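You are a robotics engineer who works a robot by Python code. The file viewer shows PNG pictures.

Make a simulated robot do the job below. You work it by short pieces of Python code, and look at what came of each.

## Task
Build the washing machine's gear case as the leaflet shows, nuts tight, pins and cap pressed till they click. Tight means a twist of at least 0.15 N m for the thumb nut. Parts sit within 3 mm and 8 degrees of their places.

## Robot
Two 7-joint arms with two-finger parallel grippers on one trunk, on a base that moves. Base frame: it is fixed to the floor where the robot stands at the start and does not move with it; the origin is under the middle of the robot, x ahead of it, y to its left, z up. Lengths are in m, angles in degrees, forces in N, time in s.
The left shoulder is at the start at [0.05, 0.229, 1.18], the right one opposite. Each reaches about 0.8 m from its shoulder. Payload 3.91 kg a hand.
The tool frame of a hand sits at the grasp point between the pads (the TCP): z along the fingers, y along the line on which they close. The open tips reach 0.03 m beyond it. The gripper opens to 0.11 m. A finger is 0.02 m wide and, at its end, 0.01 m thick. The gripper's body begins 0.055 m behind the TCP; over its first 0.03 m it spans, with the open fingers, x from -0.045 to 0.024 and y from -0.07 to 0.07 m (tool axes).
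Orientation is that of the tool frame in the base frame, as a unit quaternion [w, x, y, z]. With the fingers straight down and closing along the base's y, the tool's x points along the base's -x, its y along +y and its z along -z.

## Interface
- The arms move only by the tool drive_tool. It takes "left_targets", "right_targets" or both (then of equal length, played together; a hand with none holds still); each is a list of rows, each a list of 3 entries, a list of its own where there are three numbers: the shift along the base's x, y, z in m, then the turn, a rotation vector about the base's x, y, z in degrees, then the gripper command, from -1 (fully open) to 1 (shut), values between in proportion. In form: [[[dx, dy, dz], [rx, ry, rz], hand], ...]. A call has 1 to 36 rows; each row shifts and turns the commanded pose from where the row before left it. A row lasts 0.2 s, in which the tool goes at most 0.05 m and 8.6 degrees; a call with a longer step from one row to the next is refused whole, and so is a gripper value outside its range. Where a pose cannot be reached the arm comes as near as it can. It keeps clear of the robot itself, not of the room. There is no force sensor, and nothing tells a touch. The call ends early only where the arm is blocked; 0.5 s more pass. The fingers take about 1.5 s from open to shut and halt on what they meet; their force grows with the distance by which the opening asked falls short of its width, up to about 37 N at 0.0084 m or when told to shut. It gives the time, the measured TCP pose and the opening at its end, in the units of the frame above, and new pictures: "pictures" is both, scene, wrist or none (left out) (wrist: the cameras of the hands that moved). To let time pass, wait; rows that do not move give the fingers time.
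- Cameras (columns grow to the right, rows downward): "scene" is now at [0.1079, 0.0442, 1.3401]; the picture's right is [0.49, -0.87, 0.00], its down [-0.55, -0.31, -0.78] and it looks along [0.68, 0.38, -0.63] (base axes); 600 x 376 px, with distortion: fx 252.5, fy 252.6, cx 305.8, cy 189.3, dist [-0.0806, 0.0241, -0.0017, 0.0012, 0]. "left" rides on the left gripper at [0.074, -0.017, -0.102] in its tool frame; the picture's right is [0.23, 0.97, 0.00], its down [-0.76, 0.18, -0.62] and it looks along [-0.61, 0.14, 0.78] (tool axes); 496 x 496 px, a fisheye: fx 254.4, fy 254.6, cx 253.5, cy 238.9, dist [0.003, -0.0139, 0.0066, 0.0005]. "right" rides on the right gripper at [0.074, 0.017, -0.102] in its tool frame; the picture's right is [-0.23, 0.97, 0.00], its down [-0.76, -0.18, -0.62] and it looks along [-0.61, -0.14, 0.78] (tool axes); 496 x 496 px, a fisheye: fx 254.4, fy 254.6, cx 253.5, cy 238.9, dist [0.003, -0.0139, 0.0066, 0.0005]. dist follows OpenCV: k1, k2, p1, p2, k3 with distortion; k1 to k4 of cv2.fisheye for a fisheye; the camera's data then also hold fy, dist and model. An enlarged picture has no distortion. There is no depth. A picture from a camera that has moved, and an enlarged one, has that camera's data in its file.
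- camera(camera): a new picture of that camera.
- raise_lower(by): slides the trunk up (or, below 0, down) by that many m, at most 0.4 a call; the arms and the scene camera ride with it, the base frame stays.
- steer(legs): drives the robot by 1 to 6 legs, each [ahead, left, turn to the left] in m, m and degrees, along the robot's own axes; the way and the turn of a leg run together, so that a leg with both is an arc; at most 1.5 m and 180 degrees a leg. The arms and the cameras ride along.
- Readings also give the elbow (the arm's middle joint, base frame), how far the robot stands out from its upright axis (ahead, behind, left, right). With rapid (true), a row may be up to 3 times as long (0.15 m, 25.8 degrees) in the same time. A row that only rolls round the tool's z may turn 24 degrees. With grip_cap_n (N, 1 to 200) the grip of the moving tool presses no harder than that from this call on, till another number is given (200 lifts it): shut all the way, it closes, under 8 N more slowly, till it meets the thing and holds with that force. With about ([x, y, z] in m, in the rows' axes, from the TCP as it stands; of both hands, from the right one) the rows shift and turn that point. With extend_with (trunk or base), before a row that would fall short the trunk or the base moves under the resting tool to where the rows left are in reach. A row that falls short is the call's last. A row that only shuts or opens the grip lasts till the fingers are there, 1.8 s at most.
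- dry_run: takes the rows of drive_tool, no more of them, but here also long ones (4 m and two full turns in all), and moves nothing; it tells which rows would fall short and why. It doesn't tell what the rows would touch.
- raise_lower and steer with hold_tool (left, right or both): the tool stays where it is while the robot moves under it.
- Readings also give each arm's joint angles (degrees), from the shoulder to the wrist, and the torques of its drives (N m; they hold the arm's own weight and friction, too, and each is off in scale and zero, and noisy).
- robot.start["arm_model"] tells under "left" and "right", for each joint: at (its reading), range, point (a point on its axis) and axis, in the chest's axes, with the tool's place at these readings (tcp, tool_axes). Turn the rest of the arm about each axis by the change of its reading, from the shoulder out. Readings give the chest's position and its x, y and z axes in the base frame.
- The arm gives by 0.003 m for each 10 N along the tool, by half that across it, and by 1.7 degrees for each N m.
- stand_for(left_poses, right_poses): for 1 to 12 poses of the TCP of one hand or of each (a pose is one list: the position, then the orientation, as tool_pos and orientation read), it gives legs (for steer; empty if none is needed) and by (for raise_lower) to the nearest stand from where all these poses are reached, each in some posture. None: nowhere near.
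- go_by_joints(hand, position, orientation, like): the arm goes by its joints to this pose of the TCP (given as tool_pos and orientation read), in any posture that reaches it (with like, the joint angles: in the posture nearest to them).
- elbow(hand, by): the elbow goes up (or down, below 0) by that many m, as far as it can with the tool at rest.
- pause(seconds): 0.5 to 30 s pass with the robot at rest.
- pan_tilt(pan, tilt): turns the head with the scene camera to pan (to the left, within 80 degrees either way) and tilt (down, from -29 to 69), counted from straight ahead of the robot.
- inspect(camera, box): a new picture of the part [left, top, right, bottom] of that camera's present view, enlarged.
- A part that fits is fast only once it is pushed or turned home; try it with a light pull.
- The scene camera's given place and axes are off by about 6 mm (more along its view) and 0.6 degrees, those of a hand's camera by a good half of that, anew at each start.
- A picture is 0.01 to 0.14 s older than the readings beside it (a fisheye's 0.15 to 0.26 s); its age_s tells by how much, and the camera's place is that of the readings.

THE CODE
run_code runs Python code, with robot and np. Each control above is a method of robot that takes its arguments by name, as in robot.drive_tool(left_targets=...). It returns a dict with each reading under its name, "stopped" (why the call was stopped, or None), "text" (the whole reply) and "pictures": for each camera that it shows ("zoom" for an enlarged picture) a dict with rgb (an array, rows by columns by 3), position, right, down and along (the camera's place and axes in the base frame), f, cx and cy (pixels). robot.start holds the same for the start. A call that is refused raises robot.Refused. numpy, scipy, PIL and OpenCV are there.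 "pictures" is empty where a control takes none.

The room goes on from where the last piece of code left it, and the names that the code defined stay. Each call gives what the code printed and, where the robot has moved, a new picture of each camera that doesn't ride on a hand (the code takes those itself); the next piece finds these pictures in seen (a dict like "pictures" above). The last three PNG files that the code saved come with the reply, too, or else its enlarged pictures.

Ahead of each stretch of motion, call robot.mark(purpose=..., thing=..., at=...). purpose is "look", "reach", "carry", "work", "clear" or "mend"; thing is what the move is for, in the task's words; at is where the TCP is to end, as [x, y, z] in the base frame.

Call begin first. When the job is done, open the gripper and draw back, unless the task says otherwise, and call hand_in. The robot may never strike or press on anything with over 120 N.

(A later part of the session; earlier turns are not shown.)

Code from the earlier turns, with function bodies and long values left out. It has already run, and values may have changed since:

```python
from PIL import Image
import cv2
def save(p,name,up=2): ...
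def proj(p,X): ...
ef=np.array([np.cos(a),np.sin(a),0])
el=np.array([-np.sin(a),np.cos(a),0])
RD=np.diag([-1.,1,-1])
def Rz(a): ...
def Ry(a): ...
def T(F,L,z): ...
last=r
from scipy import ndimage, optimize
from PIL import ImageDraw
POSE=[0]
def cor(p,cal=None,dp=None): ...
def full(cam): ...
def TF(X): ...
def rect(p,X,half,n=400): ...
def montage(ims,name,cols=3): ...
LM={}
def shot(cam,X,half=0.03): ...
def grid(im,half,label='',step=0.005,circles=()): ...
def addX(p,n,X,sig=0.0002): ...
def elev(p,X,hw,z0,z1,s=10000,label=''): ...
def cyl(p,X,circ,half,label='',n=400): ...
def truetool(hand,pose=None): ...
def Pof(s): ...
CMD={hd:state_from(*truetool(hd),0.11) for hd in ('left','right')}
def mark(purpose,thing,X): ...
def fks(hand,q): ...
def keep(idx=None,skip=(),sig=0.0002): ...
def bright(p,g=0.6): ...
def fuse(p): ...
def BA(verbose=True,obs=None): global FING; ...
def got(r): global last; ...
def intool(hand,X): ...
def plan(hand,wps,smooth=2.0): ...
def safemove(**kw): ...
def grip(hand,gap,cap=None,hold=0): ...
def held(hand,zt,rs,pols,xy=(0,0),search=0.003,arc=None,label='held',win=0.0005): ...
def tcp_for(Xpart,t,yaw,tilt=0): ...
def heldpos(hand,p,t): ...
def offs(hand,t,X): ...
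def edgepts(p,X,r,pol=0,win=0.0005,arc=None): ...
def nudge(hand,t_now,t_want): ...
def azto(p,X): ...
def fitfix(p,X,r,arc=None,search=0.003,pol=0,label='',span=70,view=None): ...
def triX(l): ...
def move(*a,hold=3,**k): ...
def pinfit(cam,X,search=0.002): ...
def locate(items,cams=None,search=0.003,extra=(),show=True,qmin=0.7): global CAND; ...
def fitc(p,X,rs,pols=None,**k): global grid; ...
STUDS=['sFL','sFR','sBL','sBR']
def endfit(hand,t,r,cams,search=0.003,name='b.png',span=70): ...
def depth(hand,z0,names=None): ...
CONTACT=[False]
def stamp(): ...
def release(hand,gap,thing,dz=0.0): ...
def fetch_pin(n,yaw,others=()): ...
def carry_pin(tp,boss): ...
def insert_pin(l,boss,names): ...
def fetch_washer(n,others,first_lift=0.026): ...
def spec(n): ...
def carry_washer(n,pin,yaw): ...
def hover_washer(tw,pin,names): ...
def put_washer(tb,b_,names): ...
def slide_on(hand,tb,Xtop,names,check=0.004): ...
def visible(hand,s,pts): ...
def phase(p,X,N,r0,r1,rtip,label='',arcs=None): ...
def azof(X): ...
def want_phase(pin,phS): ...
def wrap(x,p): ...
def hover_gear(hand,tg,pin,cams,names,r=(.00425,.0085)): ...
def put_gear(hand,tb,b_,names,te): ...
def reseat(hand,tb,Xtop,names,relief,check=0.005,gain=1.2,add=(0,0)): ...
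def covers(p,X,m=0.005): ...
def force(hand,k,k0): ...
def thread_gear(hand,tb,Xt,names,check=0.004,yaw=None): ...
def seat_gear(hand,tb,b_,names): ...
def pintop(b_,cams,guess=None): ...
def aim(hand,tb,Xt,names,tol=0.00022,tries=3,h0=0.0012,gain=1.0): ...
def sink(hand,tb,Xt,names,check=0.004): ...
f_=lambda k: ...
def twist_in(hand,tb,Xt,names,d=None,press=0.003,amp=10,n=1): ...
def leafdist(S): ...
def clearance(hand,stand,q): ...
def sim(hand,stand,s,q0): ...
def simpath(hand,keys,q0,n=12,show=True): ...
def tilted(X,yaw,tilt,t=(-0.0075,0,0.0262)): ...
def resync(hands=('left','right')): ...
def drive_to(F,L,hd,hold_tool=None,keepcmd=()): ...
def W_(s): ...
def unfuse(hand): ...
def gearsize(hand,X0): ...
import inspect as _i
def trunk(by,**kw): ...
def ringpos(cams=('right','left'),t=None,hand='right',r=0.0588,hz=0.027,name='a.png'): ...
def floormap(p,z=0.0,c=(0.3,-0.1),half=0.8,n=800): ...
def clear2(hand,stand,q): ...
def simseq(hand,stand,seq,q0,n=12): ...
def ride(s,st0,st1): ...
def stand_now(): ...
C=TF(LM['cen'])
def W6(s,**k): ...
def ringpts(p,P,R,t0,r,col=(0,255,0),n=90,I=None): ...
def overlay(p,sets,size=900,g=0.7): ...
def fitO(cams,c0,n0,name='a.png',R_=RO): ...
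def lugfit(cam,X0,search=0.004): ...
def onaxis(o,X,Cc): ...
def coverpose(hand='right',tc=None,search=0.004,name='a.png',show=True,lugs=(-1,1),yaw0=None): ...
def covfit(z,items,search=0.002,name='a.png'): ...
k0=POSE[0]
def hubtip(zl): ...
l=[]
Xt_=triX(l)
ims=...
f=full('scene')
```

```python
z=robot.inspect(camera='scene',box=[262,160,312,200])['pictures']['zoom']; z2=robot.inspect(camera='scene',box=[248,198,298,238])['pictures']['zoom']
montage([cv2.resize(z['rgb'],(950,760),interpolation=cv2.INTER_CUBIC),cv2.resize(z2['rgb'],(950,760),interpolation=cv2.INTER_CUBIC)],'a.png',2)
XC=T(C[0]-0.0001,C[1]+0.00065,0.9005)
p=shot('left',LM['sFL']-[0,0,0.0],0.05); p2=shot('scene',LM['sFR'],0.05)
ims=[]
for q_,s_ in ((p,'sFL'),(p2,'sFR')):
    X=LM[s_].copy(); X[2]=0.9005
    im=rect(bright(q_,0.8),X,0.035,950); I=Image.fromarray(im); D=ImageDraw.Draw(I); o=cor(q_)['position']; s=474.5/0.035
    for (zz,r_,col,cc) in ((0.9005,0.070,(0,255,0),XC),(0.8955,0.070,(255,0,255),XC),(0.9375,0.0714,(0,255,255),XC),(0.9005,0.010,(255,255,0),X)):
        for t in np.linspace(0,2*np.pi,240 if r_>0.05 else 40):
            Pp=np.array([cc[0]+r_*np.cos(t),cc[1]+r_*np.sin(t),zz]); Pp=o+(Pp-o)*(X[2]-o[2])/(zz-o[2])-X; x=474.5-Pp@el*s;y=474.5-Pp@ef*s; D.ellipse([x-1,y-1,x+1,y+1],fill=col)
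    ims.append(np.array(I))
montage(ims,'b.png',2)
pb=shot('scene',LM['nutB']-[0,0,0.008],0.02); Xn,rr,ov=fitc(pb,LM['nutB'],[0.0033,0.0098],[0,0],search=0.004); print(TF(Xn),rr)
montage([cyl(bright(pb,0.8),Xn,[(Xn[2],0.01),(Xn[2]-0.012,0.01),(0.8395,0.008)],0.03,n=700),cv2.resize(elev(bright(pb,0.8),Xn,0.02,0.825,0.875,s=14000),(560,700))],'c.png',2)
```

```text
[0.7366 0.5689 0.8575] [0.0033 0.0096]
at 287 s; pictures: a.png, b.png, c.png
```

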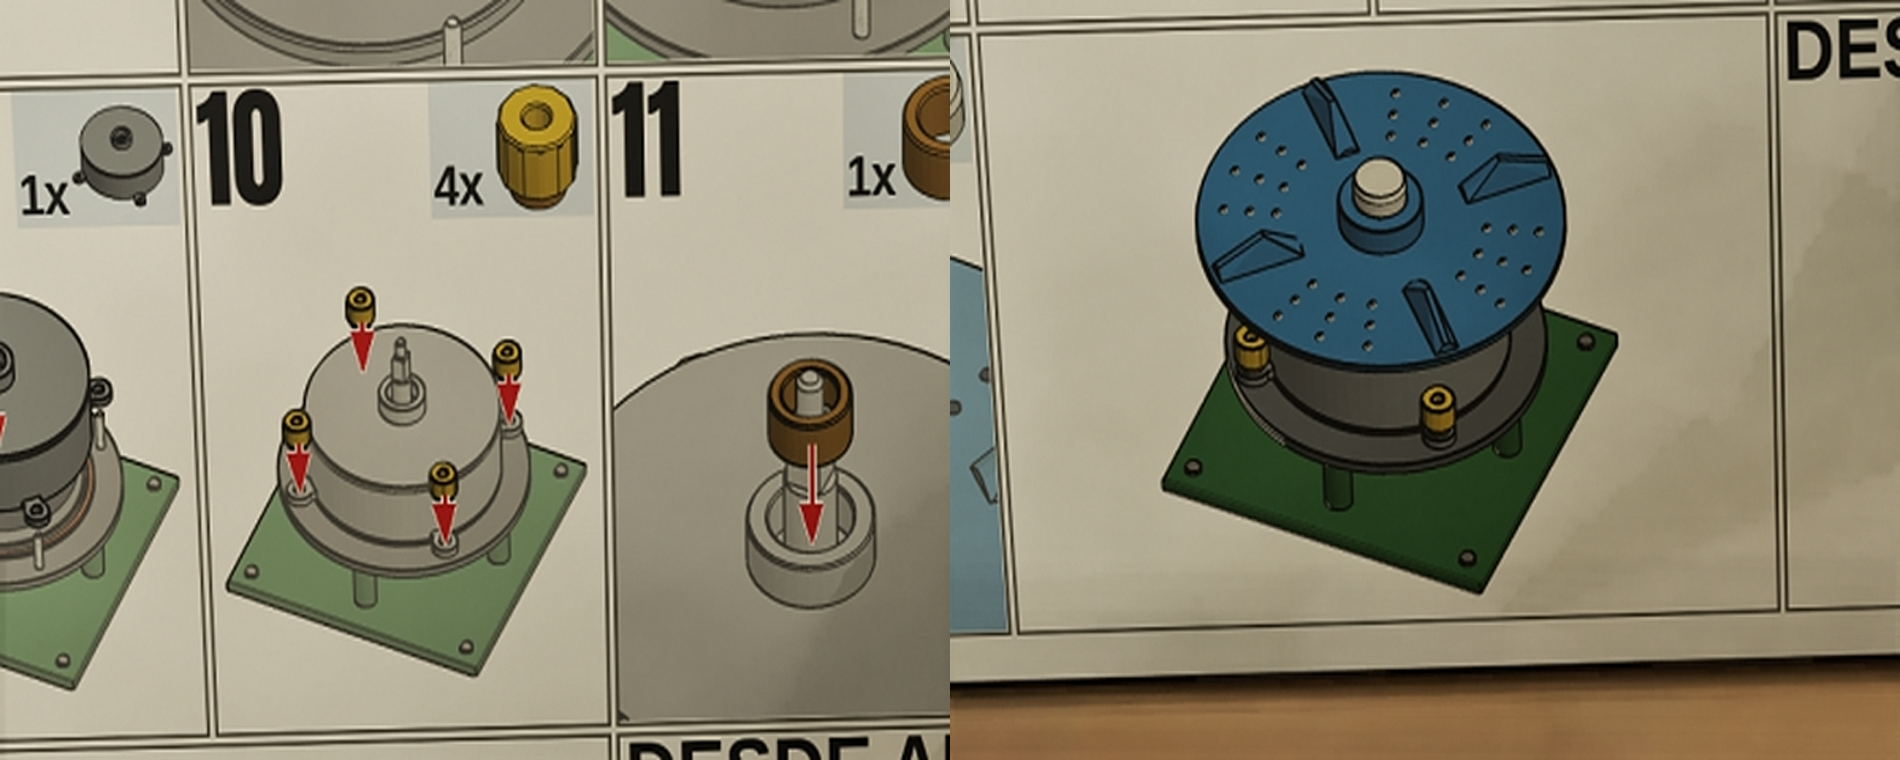

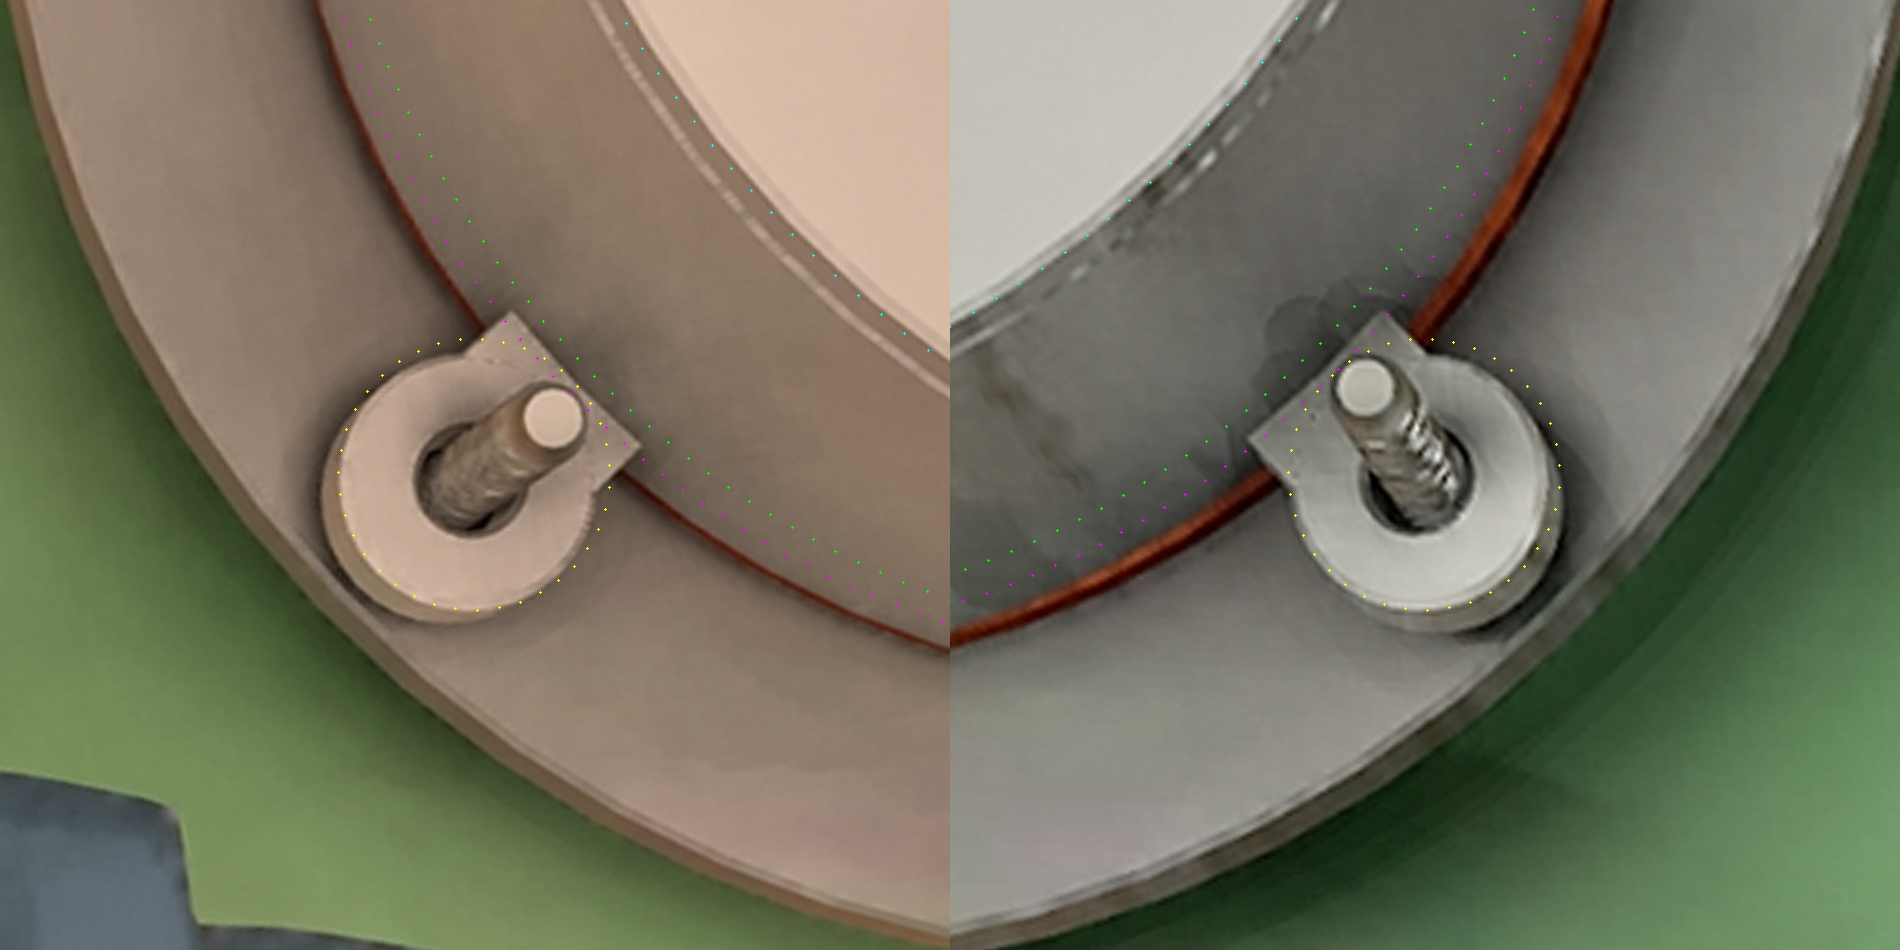

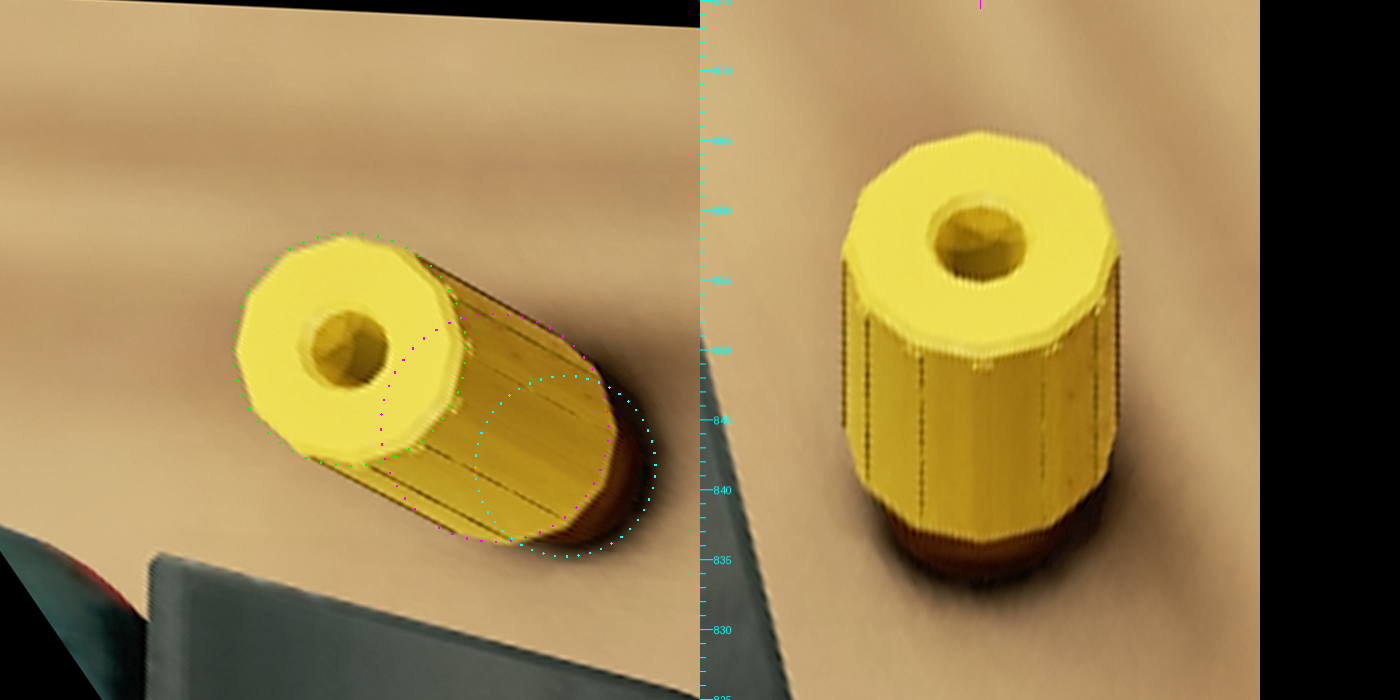

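```python
def planeview(p,O,a,b,ra,rb,s=10000,label=''):
    ua=np.arange(ra[0],ra[1],1/s); ub=np.arange(rb[0],rb[1],1/s); Bm,Am=np.meshgrid(ub,ua,indexing='ij')
    Pp=O+Am.reshape(-1,1)*a+Bm.reshape(-1,1)*b; uv=proj(cor(p),Pp).astype(np.float32)
    im=cv2.remap(p['rgb'],uv[:,0].reshape(Am.shape),uv[:,1].reshape(Am.shape),cv2.INTER_CUBIC); I=Image.fromarray(im); D=ImageDraw.Draw(I)
    for k in range(int(np.ceil(ra[0]*200)),int(ra[1]*200)+1):
        x=(k/200-ra[0])*s
        for j in range(int(np.ceil(rb[0]*200)),int(rb[1]*200)+1):
            y=(j/200-rb[0])*s; D.ellipse([x-1,y-1,x+1,y+1],fill=(0,255,255))
        D.text((x-6,0),str(k*5),fill=(255,255,0))
    for j in range(int(np.ceil(rb[0]*200)),int(rb[1]*200)+1): D.text((0,(j/200-rb[0])*s-5),str(j*5),fill=(255,255,0))
    return np.array(I)
P,R=truetool('left'); g=last['left_finger_gap']/2
p=bright(shot('left',P+R@[0.01,-0.025,0.01],0.035),0.6)
i1=planeview(p,P+R@[0.01,-g,0],-R[:,1],R[:,2],(-0.008,0.027),(-0.025,0.035),14000)
p=bright(shot('left',P+R@[0.0,0.02,0.01],0.035),0.6)
i2=planeview(p,P+R@[0,g,0],R[:,0],R[:,2],(-0.0175,0.0175),(-0.025,0.035),14000)
P,R=truetool('right'); g=last['right_finger_gap']/2
p=bright(shot('left',P+R@[0.0,-0.02,0.01],0.04),0.6)
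i3=planeview(p,P+R@[0,-g,0],R[:,0],R[:,2],(-0.0175,0.0175),(-0.025,0.035),14000)
p=bright(shot('scene',P+R@[0.0,0.03,0.01],0.04),0.6)
i4=planeview(p,P+R@[0,g+0.01,0],R[:,0],R[:,2],(-0.0175,0.0175),(-0.025,0.035),14000)
montage([i1,i2,i3,i4],'a.png',4)
```

```text
at 287 s; pictures: a.png
```

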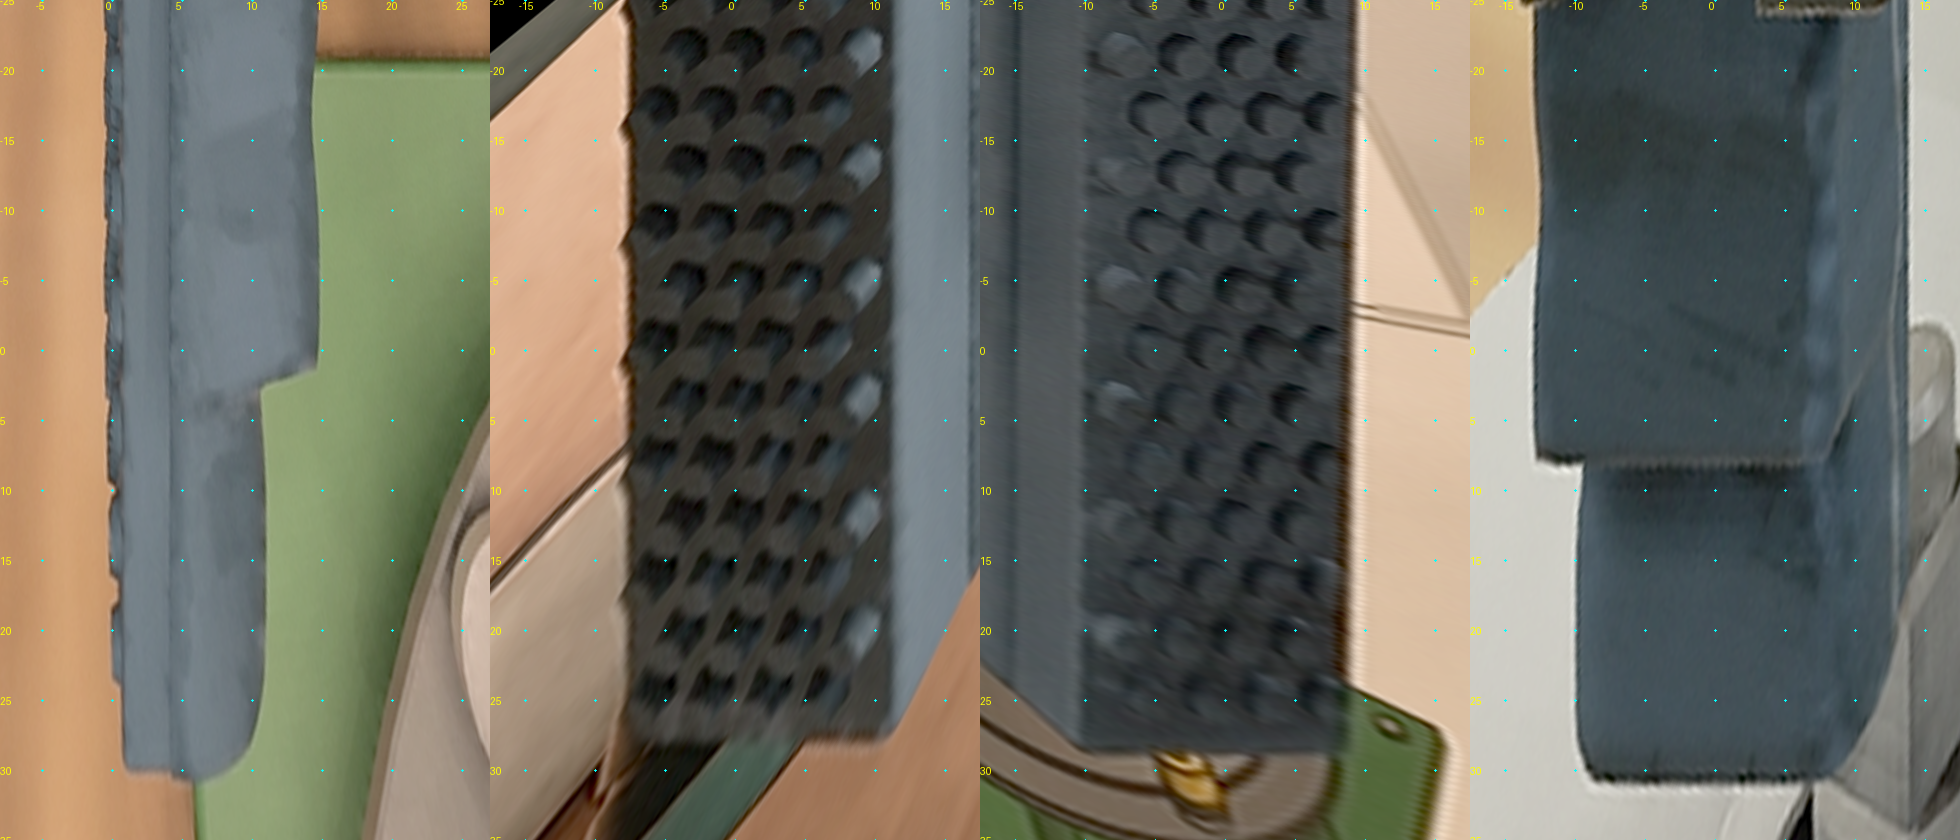

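```python
def fingerpts(gap):
    out=[]
    for z in np.r_[np.linspace(0.029,0.002,10),-0.01,-0.03]:
        t=np.interp(z,[0.002,0.029],[0.015,0.011])
        for s in (-1,1):
            for x in np.linspace(-0.0098,0.0098,5):
                for y in np.linspace(0,t,5): out.append([x,s*(gap/2+y),z])
    return np.array(out)
def nut_t(tau,delta,depth):
    """the centre of the nut's top in the tool frame: the pads' inner corner lies delta past the axis and depth under the top"""
    R=Ry(-tau)@RD; corner=np.array([-0.0098,0,0.029]); return corner+R.T@np.array([-delta,0,depth])
def wallclear(tau,tn,rot,gap,ztop=0.9185,Rw=0.0715):
    R=Rz(rot)@Ry(-tau)@RD; X=(fingerpts(gap)-tn)@R.T+[-0.082,0,ztop]; r=np.hypot(X[:,0],X[:,1])
    return np.where(X[:,2]<0.9375,r-Rw,np.hypot(np.maximum(0,r-Rw),X[:,2]-0.9375)).min()
for tau in (0,10,20,30,45):
    for delta in (0.002,0.003,0.004):
        tn=nut_t(tau,delta,0.007); lim=[max([a for a in range(0,60) if wallclear(tau,tn,a,g_)>0.001] or [-1]) for g_ in (0.019,0.0235)]
        print(tau,delta,(tn*1000).round(1),lim)
```

```text
0 0.002 [-7.8  0.  22. ] [26, 25]
0 0.003 [-6.8  0.  22. ] [24, 23]
0 0.004 [-5.8  0.  22. ] [21, 21]
10 0.002 [-9.   0.  21.8] [28, 27]
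10 0.003 [-8.1  0.  21.6] [25, 24]
10 0.004 [-7.1  0.  21.4] [22, 21]
20 0.002 [-10.3   0.   21.7] [28, 27]
20 0.003 [-9.4  0.  21.4] [25, 24]
20 0.004 [-8.4  0.  21.1] [22, 21]
30 0.002 [-11.6   0.   21.9] [28, 27]
30 0.003 [-10.7   0.   21.4] [25, 24]
30 0.004 [-9.8  0.  20.9] [22, 21]
45 0.002 [-13.3   0.   22.6] [28, 27]
45 0.003 [-12.6   0.   21.9] [25, 24]
45 0.004 [-11.9   0.   21.2] [22, 21]
at 287 s; pictures: none, as the robot has not moved
```

```python
st=stand_now()
seq=[CMD['left'][:6],[0.545,0.335,0.97,20,-10,0],[0.546,0.34,0.915,-30,0,0],[0.546,0.34,0.879,-30,0,0],[0.56,0.31,0.96,-40,0,0],[0.611,0.245,0.96,-46,0,0],[0.611,0.245,0.94,-22,0,0],[0.611,0.245,0.94,-70,0,0]]
q=simseq('left',st,seq,last['left_joint angles'])
print('sBL'); simseq('left',st,[seq[5],[0.736,0.242,0.96,-136,0,0]],q)
r=move(left=[W6(s_) for s_ in seq[1:3]],right=[dict(F=0.69,L=-0.03,z=1.05,yaw=80)],dry=True)
```

```text
[  0.545   0.335   0.97   20.    -10.      0.   ] [ 69.  54. -83. 117.  83. -92.  58.] err 0.0000 elb [0.33 0.51 1.18] {'upper': 0.488, 'fore': 0.231, 'wrist': 0.223, 'hand': 0.205, 'table': 0.176, 'wall': 0.525, 'rwall': 0.847}
[  0.546   0.34    0.915 -30.      0.      0.   ] [ 65.  56. -90. 120.  68. -79.  10.] err 0.0000 elb [0.31 0.52 1.17] {'upper': 0.49, 'fore': 0.236, 'wrist': 0.228, 'hand': 0.211, 'table': 0.13, 'wall': 0.546, 'rwall': 0.865}
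[  0.546   0.34    0.879 -30.      0.      0.   ] [ 62.  55. -92. 116.  64. -75.  10.] err 0.0000 elb [0.31 0.51 1.15] {'upper': 0.495, 'fore': 0.253, 'wrist': 0.24, 'hand': 0.23, 'table': 0.094, 'wall': 0.555, 'rwall': 0.866}
[  0.56   0.31   0.96 -40.     0.     0.  ] [ 71.  52. -88. 123.  73. -85.   6.] err 0.0001 elb [0.34 0.51 1.18] {'upper': 0.485, 'fore': 0.237, 'wrist': 0.221, 'hand': 0.209, 'table': 0.101, 'wall': 0.537, 'rwall': 0.835}
[  0.611   0.245   0.96  -46.      0.      0.   ] [ 72.  36. -88. 114.  73. -88.   8.] err 0.0001 elb [0.42 0.47 1.17] {'upper': 0.418, 'fore': 0.178, 'wrist': 0.16, 'hand': 0.137, 'table': 0.175, 'wall': 0.485, 'rwall': 0.771}
[  0.611   0.245   0.94  -22.      0.      0.   ] [ 68.  35. -88. 113.  70. -88.  30.] err 0.0001 elb [0.41 0.47 1.15] {'upper': 0.418, 'fore': 0.175, 'wrist': 0.159, 'hand': 0.138, 'table': 0.155, 'wall': 0.485, 'rwall': 0.77}
[  0.611   0.245   0.94  -70.      0.      0.   ] [ 72.  35. -92. 113.  72. -84. -16.] err 0.0000 elb [0.42 0.47 1.17] {'upper': 0.417, 'fore': 0.175, 'wrist': 0.159, 'hand': 0.133, 'table': 0.155, 'wall': 0.484, 'rwall': 0.77}
sBL
[   0.736    0.242    0.96  -136.       0.       0.   ] [ 79.  18. -93.  82.  81. -83. -96.] err 0.0000 elb [0.49 0.42 1.19] {'upper': 0.327, 'fore': 0.076, 'wrist': 0.05, 'hand': 0.053, 'table': 0.175, 'wall': 0.327, 'rwall': 0.768}
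22 rows: every row is in reach
at 287 s; pictures: scene
```

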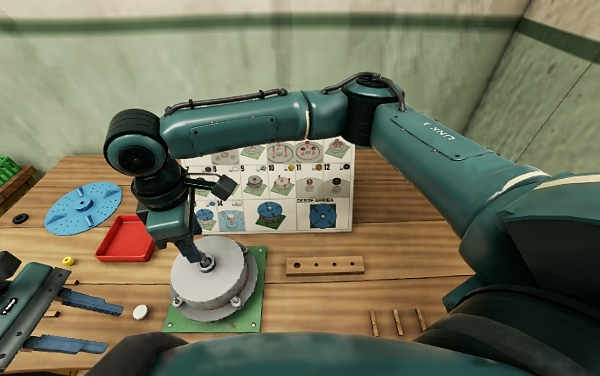

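```python
TN_=np.array([-0.0068,0,0.021])
Pn=TF(tcp_for(LM['nutA'],TN_,-40)); print(Pn)
mark('reach','thumb nut',T(*Pn))
safemove(left=[dict(F=0.545,L=0.335,z=0.975,yaw=20,tilt=-10,gap=0.036),dict(F=Pn[0],L=Pn[1],z=0.912,yaw=-40,tilt=0)],right=[dict(F=0.70,L=-0.04,z=1.05,yaw=80,v=0.025)])
def nutfit(cam,X0,search=0.004):
    p=shot(cam,X0,0.017); X,rr,ov=fitc(p,X0,[0.0033,0.0094],[0,0],search=search,win=0.0005)
    # flats' direction: radius of the yellow top's outline against azimuth
    th=np.arange(0,360,1.0); rs=np.linspace(0.008,0.0112,65); Pp=X+rs[:,None,None]*(np.cos(np.radians(th))[None,:,None]*ef+np.sin(np.radians(th))[None,:,None]*el)
    uv=proj(cor(p),Pp.reshape(-1,3)).astype(np.float32).reshape(len(rs),-1,2); g=cv2.remap(cv2.GaussianBlur(p['rgb'].astype(np.float32),(0,0),1.0),uv[...,0],uv[...,1],1)
    gr=np.linalg.norm(np.gradient(g,axis=0),axis=-1); re=rs[gr.argmax(0)]; az=azto(p,X); m=np.abs((th-az)%360-180)<80
    re=re-ndimage.gaussian_filter1d(re,12,mode='wrap'); zc=(np.clip(re,-.0003,.0003)*m*np.exp(12j*np.radians(th))).sum()/m.sum(); vert=np.degrees(np.angle(zc))/12%30
    I=Image.fromarray(rect(bright(p,0.9),X,0.015,480)); D=ImageDraw.Draw(I); s=239.5/0.015
    for k in range(12):
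        a=np.radians(vert+30*k); x=239.5-0.01*s*np.sin(a); y=239.5-0.01*s*np.cos(a); D.ellipse([x-2,y-2,x+2,y+2],fill=(255,0,0))
    for a in np.linspace(0,6.28,30): x=239.5-rr[0]*s*np.sin(a); y=239.5-rr[0]*s*np.cos(a); D.ellipse([x-1,y-1,x+1,y+1],fill=(0,160,0))
    return p,X,rr,vert,abs(zc)*2,np.array(I)
p,X,rr,vert,amp,im=nutfit('left',LM['nutA']); print(TF(X),rr,vert,amp,intool('left',X))
montage([im,full('left')['rgb'][:480,:480]],'a.png',2)
```

```text
[0.5466 0.34   0.8785]
23 rows: every row is in reach
left cmd [  0.5466   0.34     0.912  -40.       0.       0.       0.036 ] | meas-cmd mm [-0.4  2.3  0.9] deg [-0.1 -0.2  0.3] gap 0.0357 q [66, 56, -91, 120, 67, -79, 2]
right cmd [ 0.7   -0.04   1.05  80.     0.     0.     0.046] | meas-cmd mm [-2.2  0.2 -0.2] deg [-0.  -0.  -0.2] gap 0.0459 q [82, 57, -83, 132, 87, -94, 20]
[0.5524 0.3359 0.8575] [0.0033 0.0096] 27.20386216291483 0.00014804305256641112 [-0.0076  0.      0.0547]
at 292 s; pictures: scene, a.png
```

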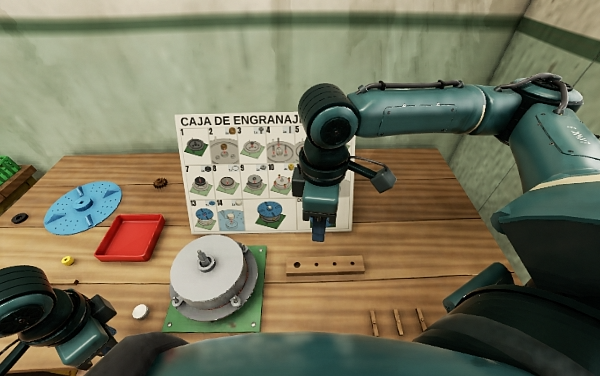

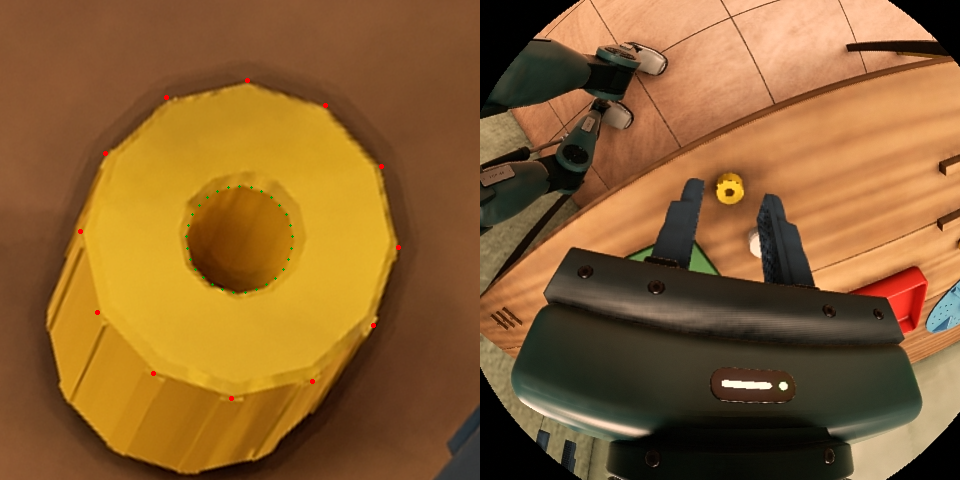

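```python
yawA=-47.8; e=TF(truetool('left')[0])-CMD['left'][:3]
Pn=TF(tcp_for(X,TN_,yawA))-e
move(left=[dict(F=Pn[0],L=Pn[1],z=Pn[2]+0.012,yaw=yawA,gap=0.028,v=0.015),dict(z=Pn[2],v=0.008)],smooth=1)
p2,X2,rr2,vert,amp,im=nutfit('left',X); print(TF(X2),rr2,vert,intool('left',X2)*1000)
triX([(p,X),(p2,X2)])
montage([im,cv2.resize(bright(shot('left',X2,0.03),0.8)['rgb'],(480,480))],'a.png',2)
```

```text
left cmd [  0.5479   0.3403   0.8783 -47.8      0.       0.       0.028 ] | meas-cmd mm [-0.9 -0.7  0.2] deg [-0.  -0.1  0.1] gap 0.0277 q [63, 54, -93, 117, 63, -75, -6]
[0.5516 0.3362 0.8575] [0.0033 0.0096] 27.15715386273453 [-5.3947  0.3763 20.917 ]
tri [0.5538 0.3349 0.8538] resid mm [0.28 0.28]
at 293 s; pictures: scene, a.png
```

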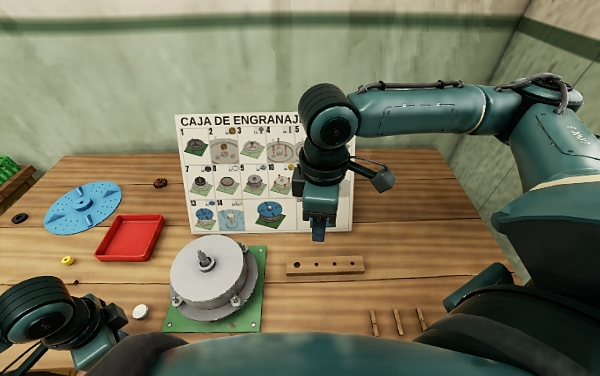

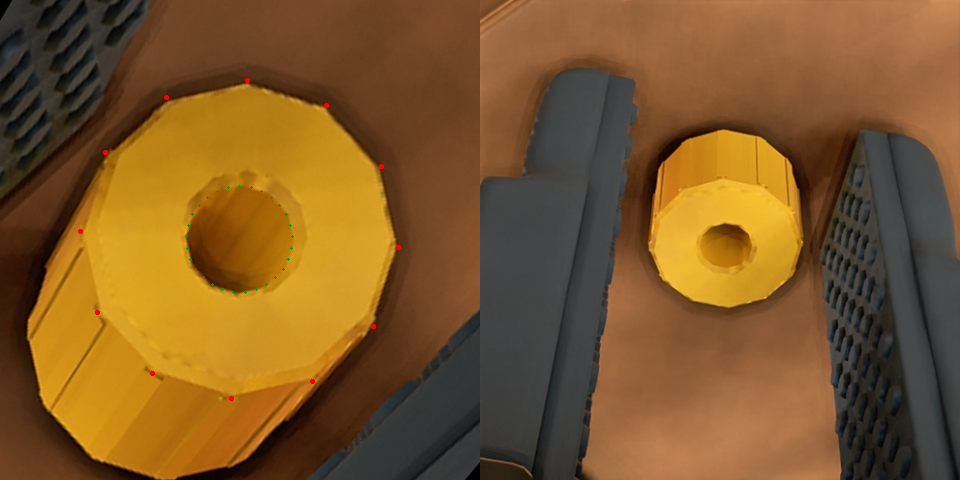

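```python
w=nudge('left',intool('left',X2),TN_); w['gap']=0.024
move(left=[w],smooth=0,hold=0,quiet=True)
grip('left',0,20,hold=1)
P,R=truetool('left'); p3,X3,rr3,vert,amp,im=nutfit('left',P+R@TN_,0.003); tn=intool('left',X3); print(tn*1000,rr3,vert)
def yaw_out(s_): return (azof(LM[s_])+180+180)%360-180
print({s_:yaw_out(s_) for s_ in STUDS})
montage([im,cv2.resize(bright(shot('left',X3,0.03),0.8)['rgb'],(480,480))],'a.png',2)
```

```text
left gap 0.0176 
[-7.5809 -0.2234 20.9984] [0.0033 0.0095] 2.541172805971301
{'sFL': np.float64(-46.10439732719641), 'sFR': np.float64(43.907577668108104), 'sBL': np.float64(-136.0989163197059), 'sBR': np.float64(133.96263861212663)}
at 295 s; pictures: scene, a.png
```

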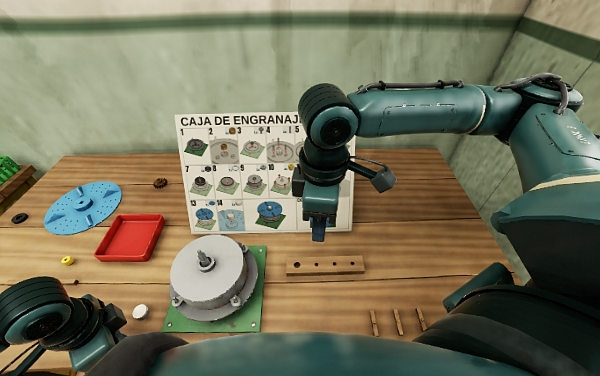

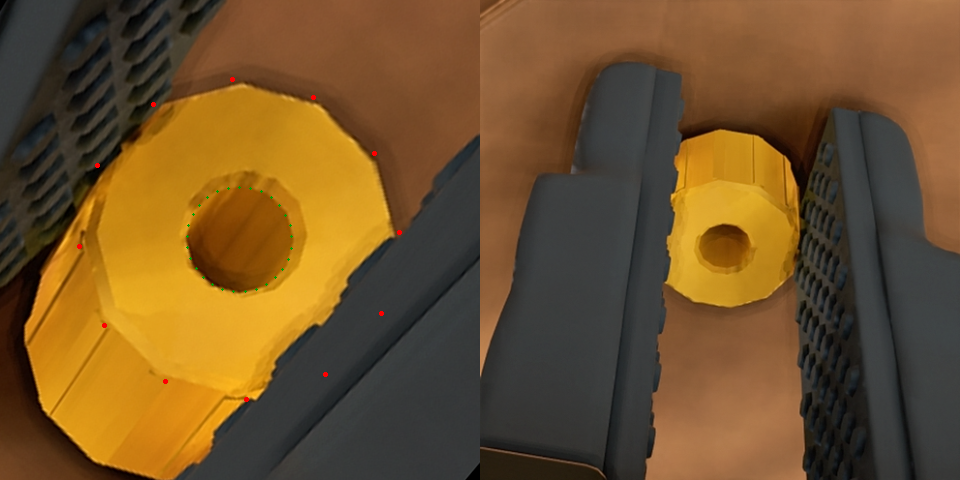

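```python
def outdir(s_): v=LM[s_]-np.mean([LM[k] for k in STUDS],axis=0); v[2]=0; return v/np.linalg.norm(v)
HN=0.0178
s_='sFL'; y0=yaw_out(s_); Xhov=LM[s_]+outdir(s_)*0.0025+[0,0,HN+0.004]; Ph=TF(tcp_for(Xhov,tn,y0)); Pp=TF(tcp_for(Xhov+outdir(s_)*0.025,tn,y0))
mark('carry','thumb nut',T(*Ph)-[0,0,0.02])
safemove(left=[dict(dz=0.012,v=0.012),dict(F=0.562,L=0.315,z=0.94,v=0.03),dict(F=Pp[0],L=Pp[1],z=Ph[2]+0.004,yaw=y0,v=0.03),dict(F=Ph[0],L=Ph[1],z=Ph[2],v=0.012)],smooth=1.5)
locate({'left':['sFL','sFR','sBL'],'scene':['sFL','sFR','sBR']},show=True,search=0.004,qmin=0.6)
P,R=truetool('left')
montage([cv2.resize(bright(shot(c_,P+R@tn-[0,0,0.015],0.035),0.8)['rgb'],(660,660)) for c_ in ('left','scene')]+[cv2.resize(full('left')['rgb'],(660,660))],'a.png',3); offs('left',tn+[0,0,HN],LM[s_])
```

```text
12 rows: every row is in reach
left cmd [  0.6086   0.2471   0.9598 -46.1044   0.       0.       0.    ] | meas-cmd mm [1.  0.1 0.7] deg [ 0.1 -0.3  0.4] gap 0.0176 q [72, 35, -88, 115, 73, -89, 9]
left []
scene [('sFR', [-0.0, -0.1]), ('sBR', [-0.1, -0.2])]
BA rms 0.39 [('right', 14, 'bR', 1.5), ('scene', 0, 'bR', 1.4), ('right', 15, 'bR', 1.3), ('scene', 0, 'cFL', 1.3)]
target - part (F,L,z) mm [ 1.35 -2.2  -4.23] | true-cmd [0.36 0.22 0.26] tilt [-0.17  0.2 ]
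at 297 s; pictures: scene, loc.png, a.png
```

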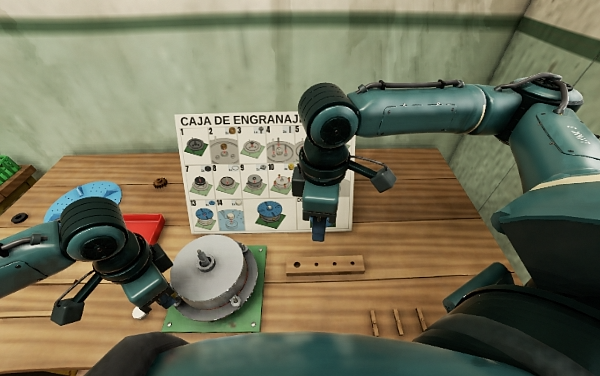

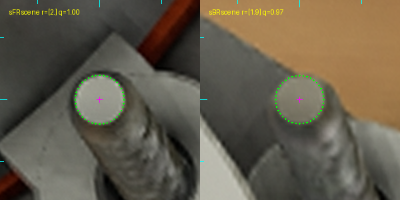

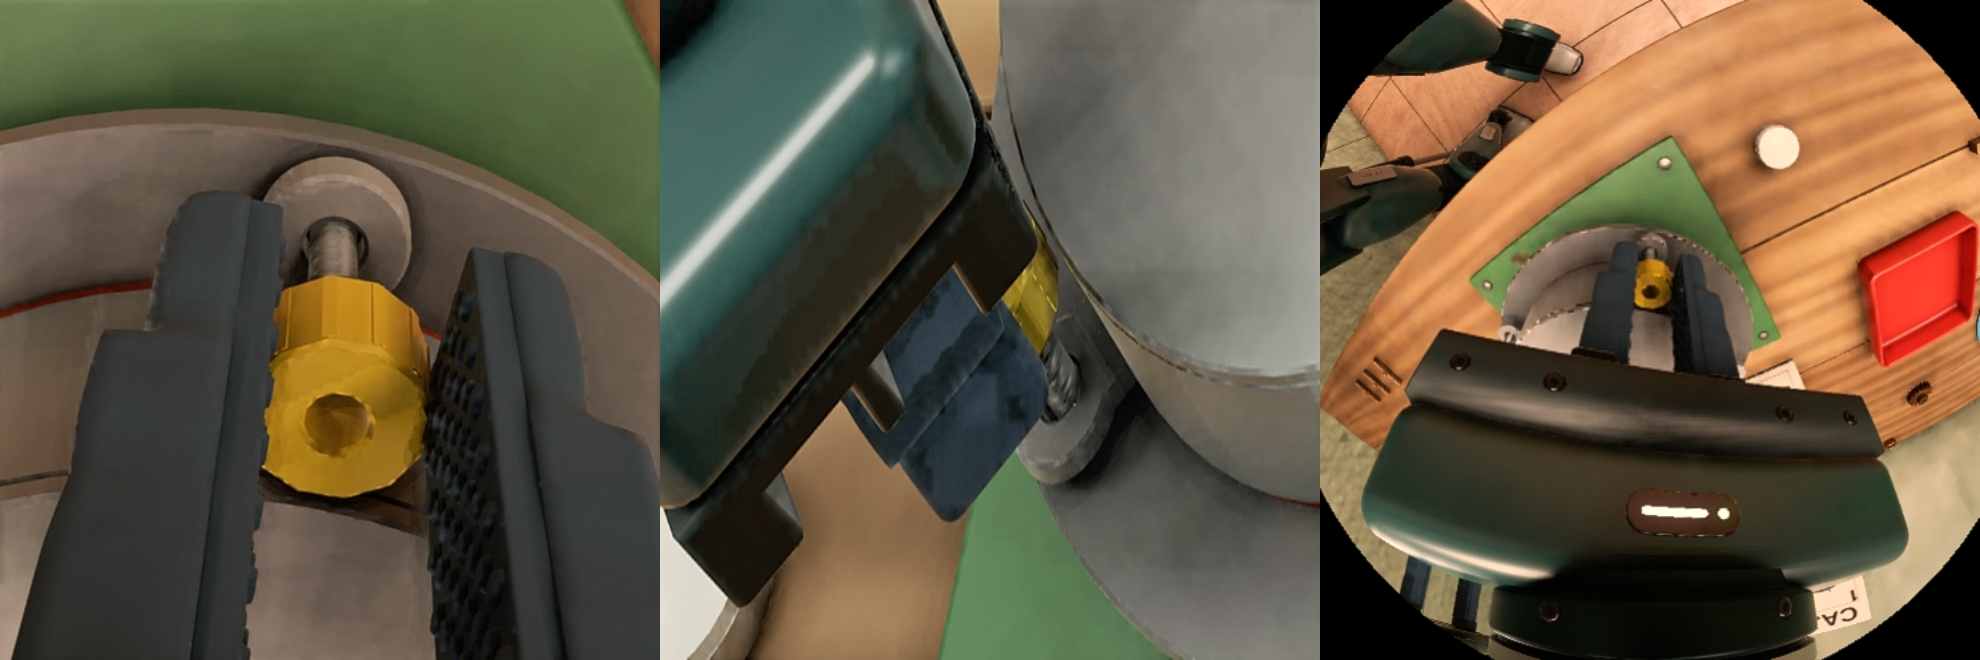

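```python
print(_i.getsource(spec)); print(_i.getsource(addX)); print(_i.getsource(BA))
locate({'right':['sFR','sBR']},show=False,search=0.004,qmin=0.6)
ims=[]
for cam,ns in (('left',['cFL','cFR','cBL']),('scene',['cFL','cFR','cBR']),('right',['cFR','cBR'])):
    for n in ns:
        p=shot(cam,LM[n],0.012); ims.append(grid(rect(bright(p,0.8),LM[n],0.008,400),0.008,cam+n,step=0.001))
montage(ims,'a.png',4); print({n:TF(LM[n]).round(4) for n in ('cFL','cFR','cBL','cBR')})
```

```text
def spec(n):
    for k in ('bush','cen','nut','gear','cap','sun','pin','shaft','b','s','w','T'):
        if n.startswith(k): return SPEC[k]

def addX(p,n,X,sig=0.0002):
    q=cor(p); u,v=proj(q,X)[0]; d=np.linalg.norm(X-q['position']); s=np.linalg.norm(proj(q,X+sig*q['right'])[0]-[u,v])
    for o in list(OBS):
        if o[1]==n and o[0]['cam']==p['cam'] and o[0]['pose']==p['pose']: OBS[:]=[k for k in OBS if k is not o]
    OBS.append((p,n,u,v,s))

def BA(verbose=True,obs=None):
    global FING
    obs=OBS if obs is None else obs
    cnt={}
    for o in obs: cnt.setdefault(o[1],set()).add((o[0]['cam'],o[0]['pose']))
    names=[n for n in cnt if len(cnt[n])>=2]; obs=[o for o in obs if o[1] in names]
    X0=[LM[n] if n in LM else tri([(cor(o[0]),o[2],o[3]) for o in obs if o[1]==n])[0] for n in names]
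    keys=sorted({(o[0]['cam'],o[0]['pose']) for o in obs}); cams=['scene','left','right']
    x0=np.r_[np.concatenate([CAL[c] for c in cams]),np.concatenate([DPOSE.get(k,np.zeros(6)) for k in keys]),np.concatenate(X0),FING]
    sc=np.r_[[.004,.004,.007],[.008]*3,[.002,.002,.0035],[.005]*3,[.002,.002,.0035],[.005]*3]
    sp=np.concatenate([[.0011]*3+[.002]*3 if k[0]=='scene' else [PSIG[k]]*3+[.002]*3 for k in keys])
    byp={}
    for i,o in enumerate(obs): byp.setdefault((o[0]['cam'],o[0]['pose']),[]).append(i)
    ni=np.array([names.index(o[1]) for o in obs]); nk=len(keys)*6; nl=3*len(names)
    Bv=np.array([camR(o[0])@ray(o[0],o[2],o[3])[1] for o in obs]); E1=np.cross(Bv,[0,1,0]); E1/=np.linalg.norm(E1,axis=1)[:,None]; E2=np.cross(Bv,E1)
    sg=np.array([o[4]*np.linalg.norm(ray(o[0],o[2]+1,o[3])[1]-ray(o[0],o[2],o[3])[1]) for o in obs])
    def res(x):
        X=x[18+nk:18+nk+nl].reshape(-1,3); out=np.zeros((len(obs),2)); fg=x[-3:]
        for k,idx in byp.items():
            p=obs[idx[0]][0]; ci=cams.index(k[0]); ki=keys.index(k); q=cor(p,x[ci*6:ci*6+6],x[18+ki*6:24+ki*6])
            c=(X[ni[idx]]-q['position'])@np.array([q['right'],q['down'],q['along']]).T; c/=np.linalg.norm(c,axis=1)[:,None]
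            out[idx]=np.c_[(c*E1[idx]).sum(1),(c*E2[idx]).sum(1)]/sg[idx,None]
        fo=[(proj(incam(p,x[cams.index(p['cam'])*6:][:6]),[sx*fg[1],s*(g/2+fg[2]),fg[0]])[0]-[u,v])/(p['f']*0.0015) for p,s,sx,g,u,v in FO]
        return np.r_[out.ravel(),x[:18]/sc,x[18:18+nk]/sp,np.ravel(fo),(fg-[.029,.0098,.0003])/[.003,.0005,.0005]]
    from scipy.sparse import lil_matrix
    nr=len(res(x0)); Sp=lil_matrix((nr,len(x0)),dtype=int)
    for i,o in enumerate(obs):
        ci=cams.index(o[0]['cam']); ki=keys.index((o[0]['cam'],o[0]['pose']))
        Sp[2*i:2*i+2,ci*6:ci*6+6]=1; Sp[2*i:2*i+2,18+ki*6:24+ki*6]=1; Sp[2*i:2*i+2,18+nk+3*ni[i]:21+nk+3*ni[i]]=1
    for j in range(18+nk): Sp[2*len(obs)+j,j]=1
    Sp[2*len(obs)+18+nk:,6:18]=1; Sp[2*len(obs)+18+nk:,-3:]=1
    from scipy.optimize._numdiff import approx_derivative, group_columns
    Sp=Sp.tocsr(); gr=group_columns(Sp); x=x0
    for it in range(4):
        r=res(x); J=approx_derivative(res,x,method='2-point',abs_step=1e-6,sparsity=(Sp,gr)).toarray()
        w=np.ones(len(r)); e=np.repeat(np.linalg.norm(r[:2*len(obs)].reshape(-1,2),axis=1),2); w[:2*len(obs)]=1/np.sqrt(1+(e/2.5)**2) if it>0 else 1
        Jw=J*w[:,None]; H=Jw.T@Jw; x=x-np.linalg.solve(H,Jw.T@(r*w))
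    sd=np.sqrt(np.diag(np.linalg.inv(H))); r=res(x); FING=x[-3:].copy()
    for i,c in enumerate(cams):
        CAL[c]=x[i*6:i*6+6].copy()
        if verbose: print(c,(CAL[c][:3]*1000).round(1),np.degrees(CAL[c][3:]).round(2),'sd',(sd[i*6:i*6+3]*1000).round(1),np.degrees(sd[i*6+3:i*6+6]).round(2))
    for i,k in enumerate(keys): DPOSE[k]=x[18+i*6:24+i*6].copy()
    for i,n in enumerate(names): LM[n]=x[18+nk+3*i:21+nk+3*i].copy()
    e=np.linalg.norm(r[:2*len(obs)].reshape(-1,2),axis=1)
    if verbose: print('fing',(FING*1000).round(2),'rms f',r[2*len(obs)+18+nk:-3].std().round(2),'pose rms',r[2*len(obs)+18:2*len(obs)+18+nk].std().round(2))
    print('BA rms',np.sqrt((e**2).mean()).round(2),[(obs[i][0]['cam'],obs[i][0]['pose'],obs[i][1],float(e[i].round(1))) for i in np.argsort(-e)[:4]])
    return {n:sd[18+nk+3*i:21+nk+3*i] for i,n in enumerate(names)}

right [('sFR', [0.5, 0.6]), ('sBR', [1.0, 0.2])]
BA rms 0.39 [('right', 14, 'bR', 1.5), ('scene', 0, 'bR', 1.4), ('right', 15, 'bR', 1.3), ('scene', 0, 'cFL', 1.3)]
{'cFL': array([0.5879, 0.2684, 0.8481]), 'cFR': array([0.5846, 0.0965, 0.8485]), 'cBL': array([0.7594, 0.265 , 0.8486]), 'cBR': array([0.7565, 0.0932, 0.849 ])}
at 297 s; pictures: a.png
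```

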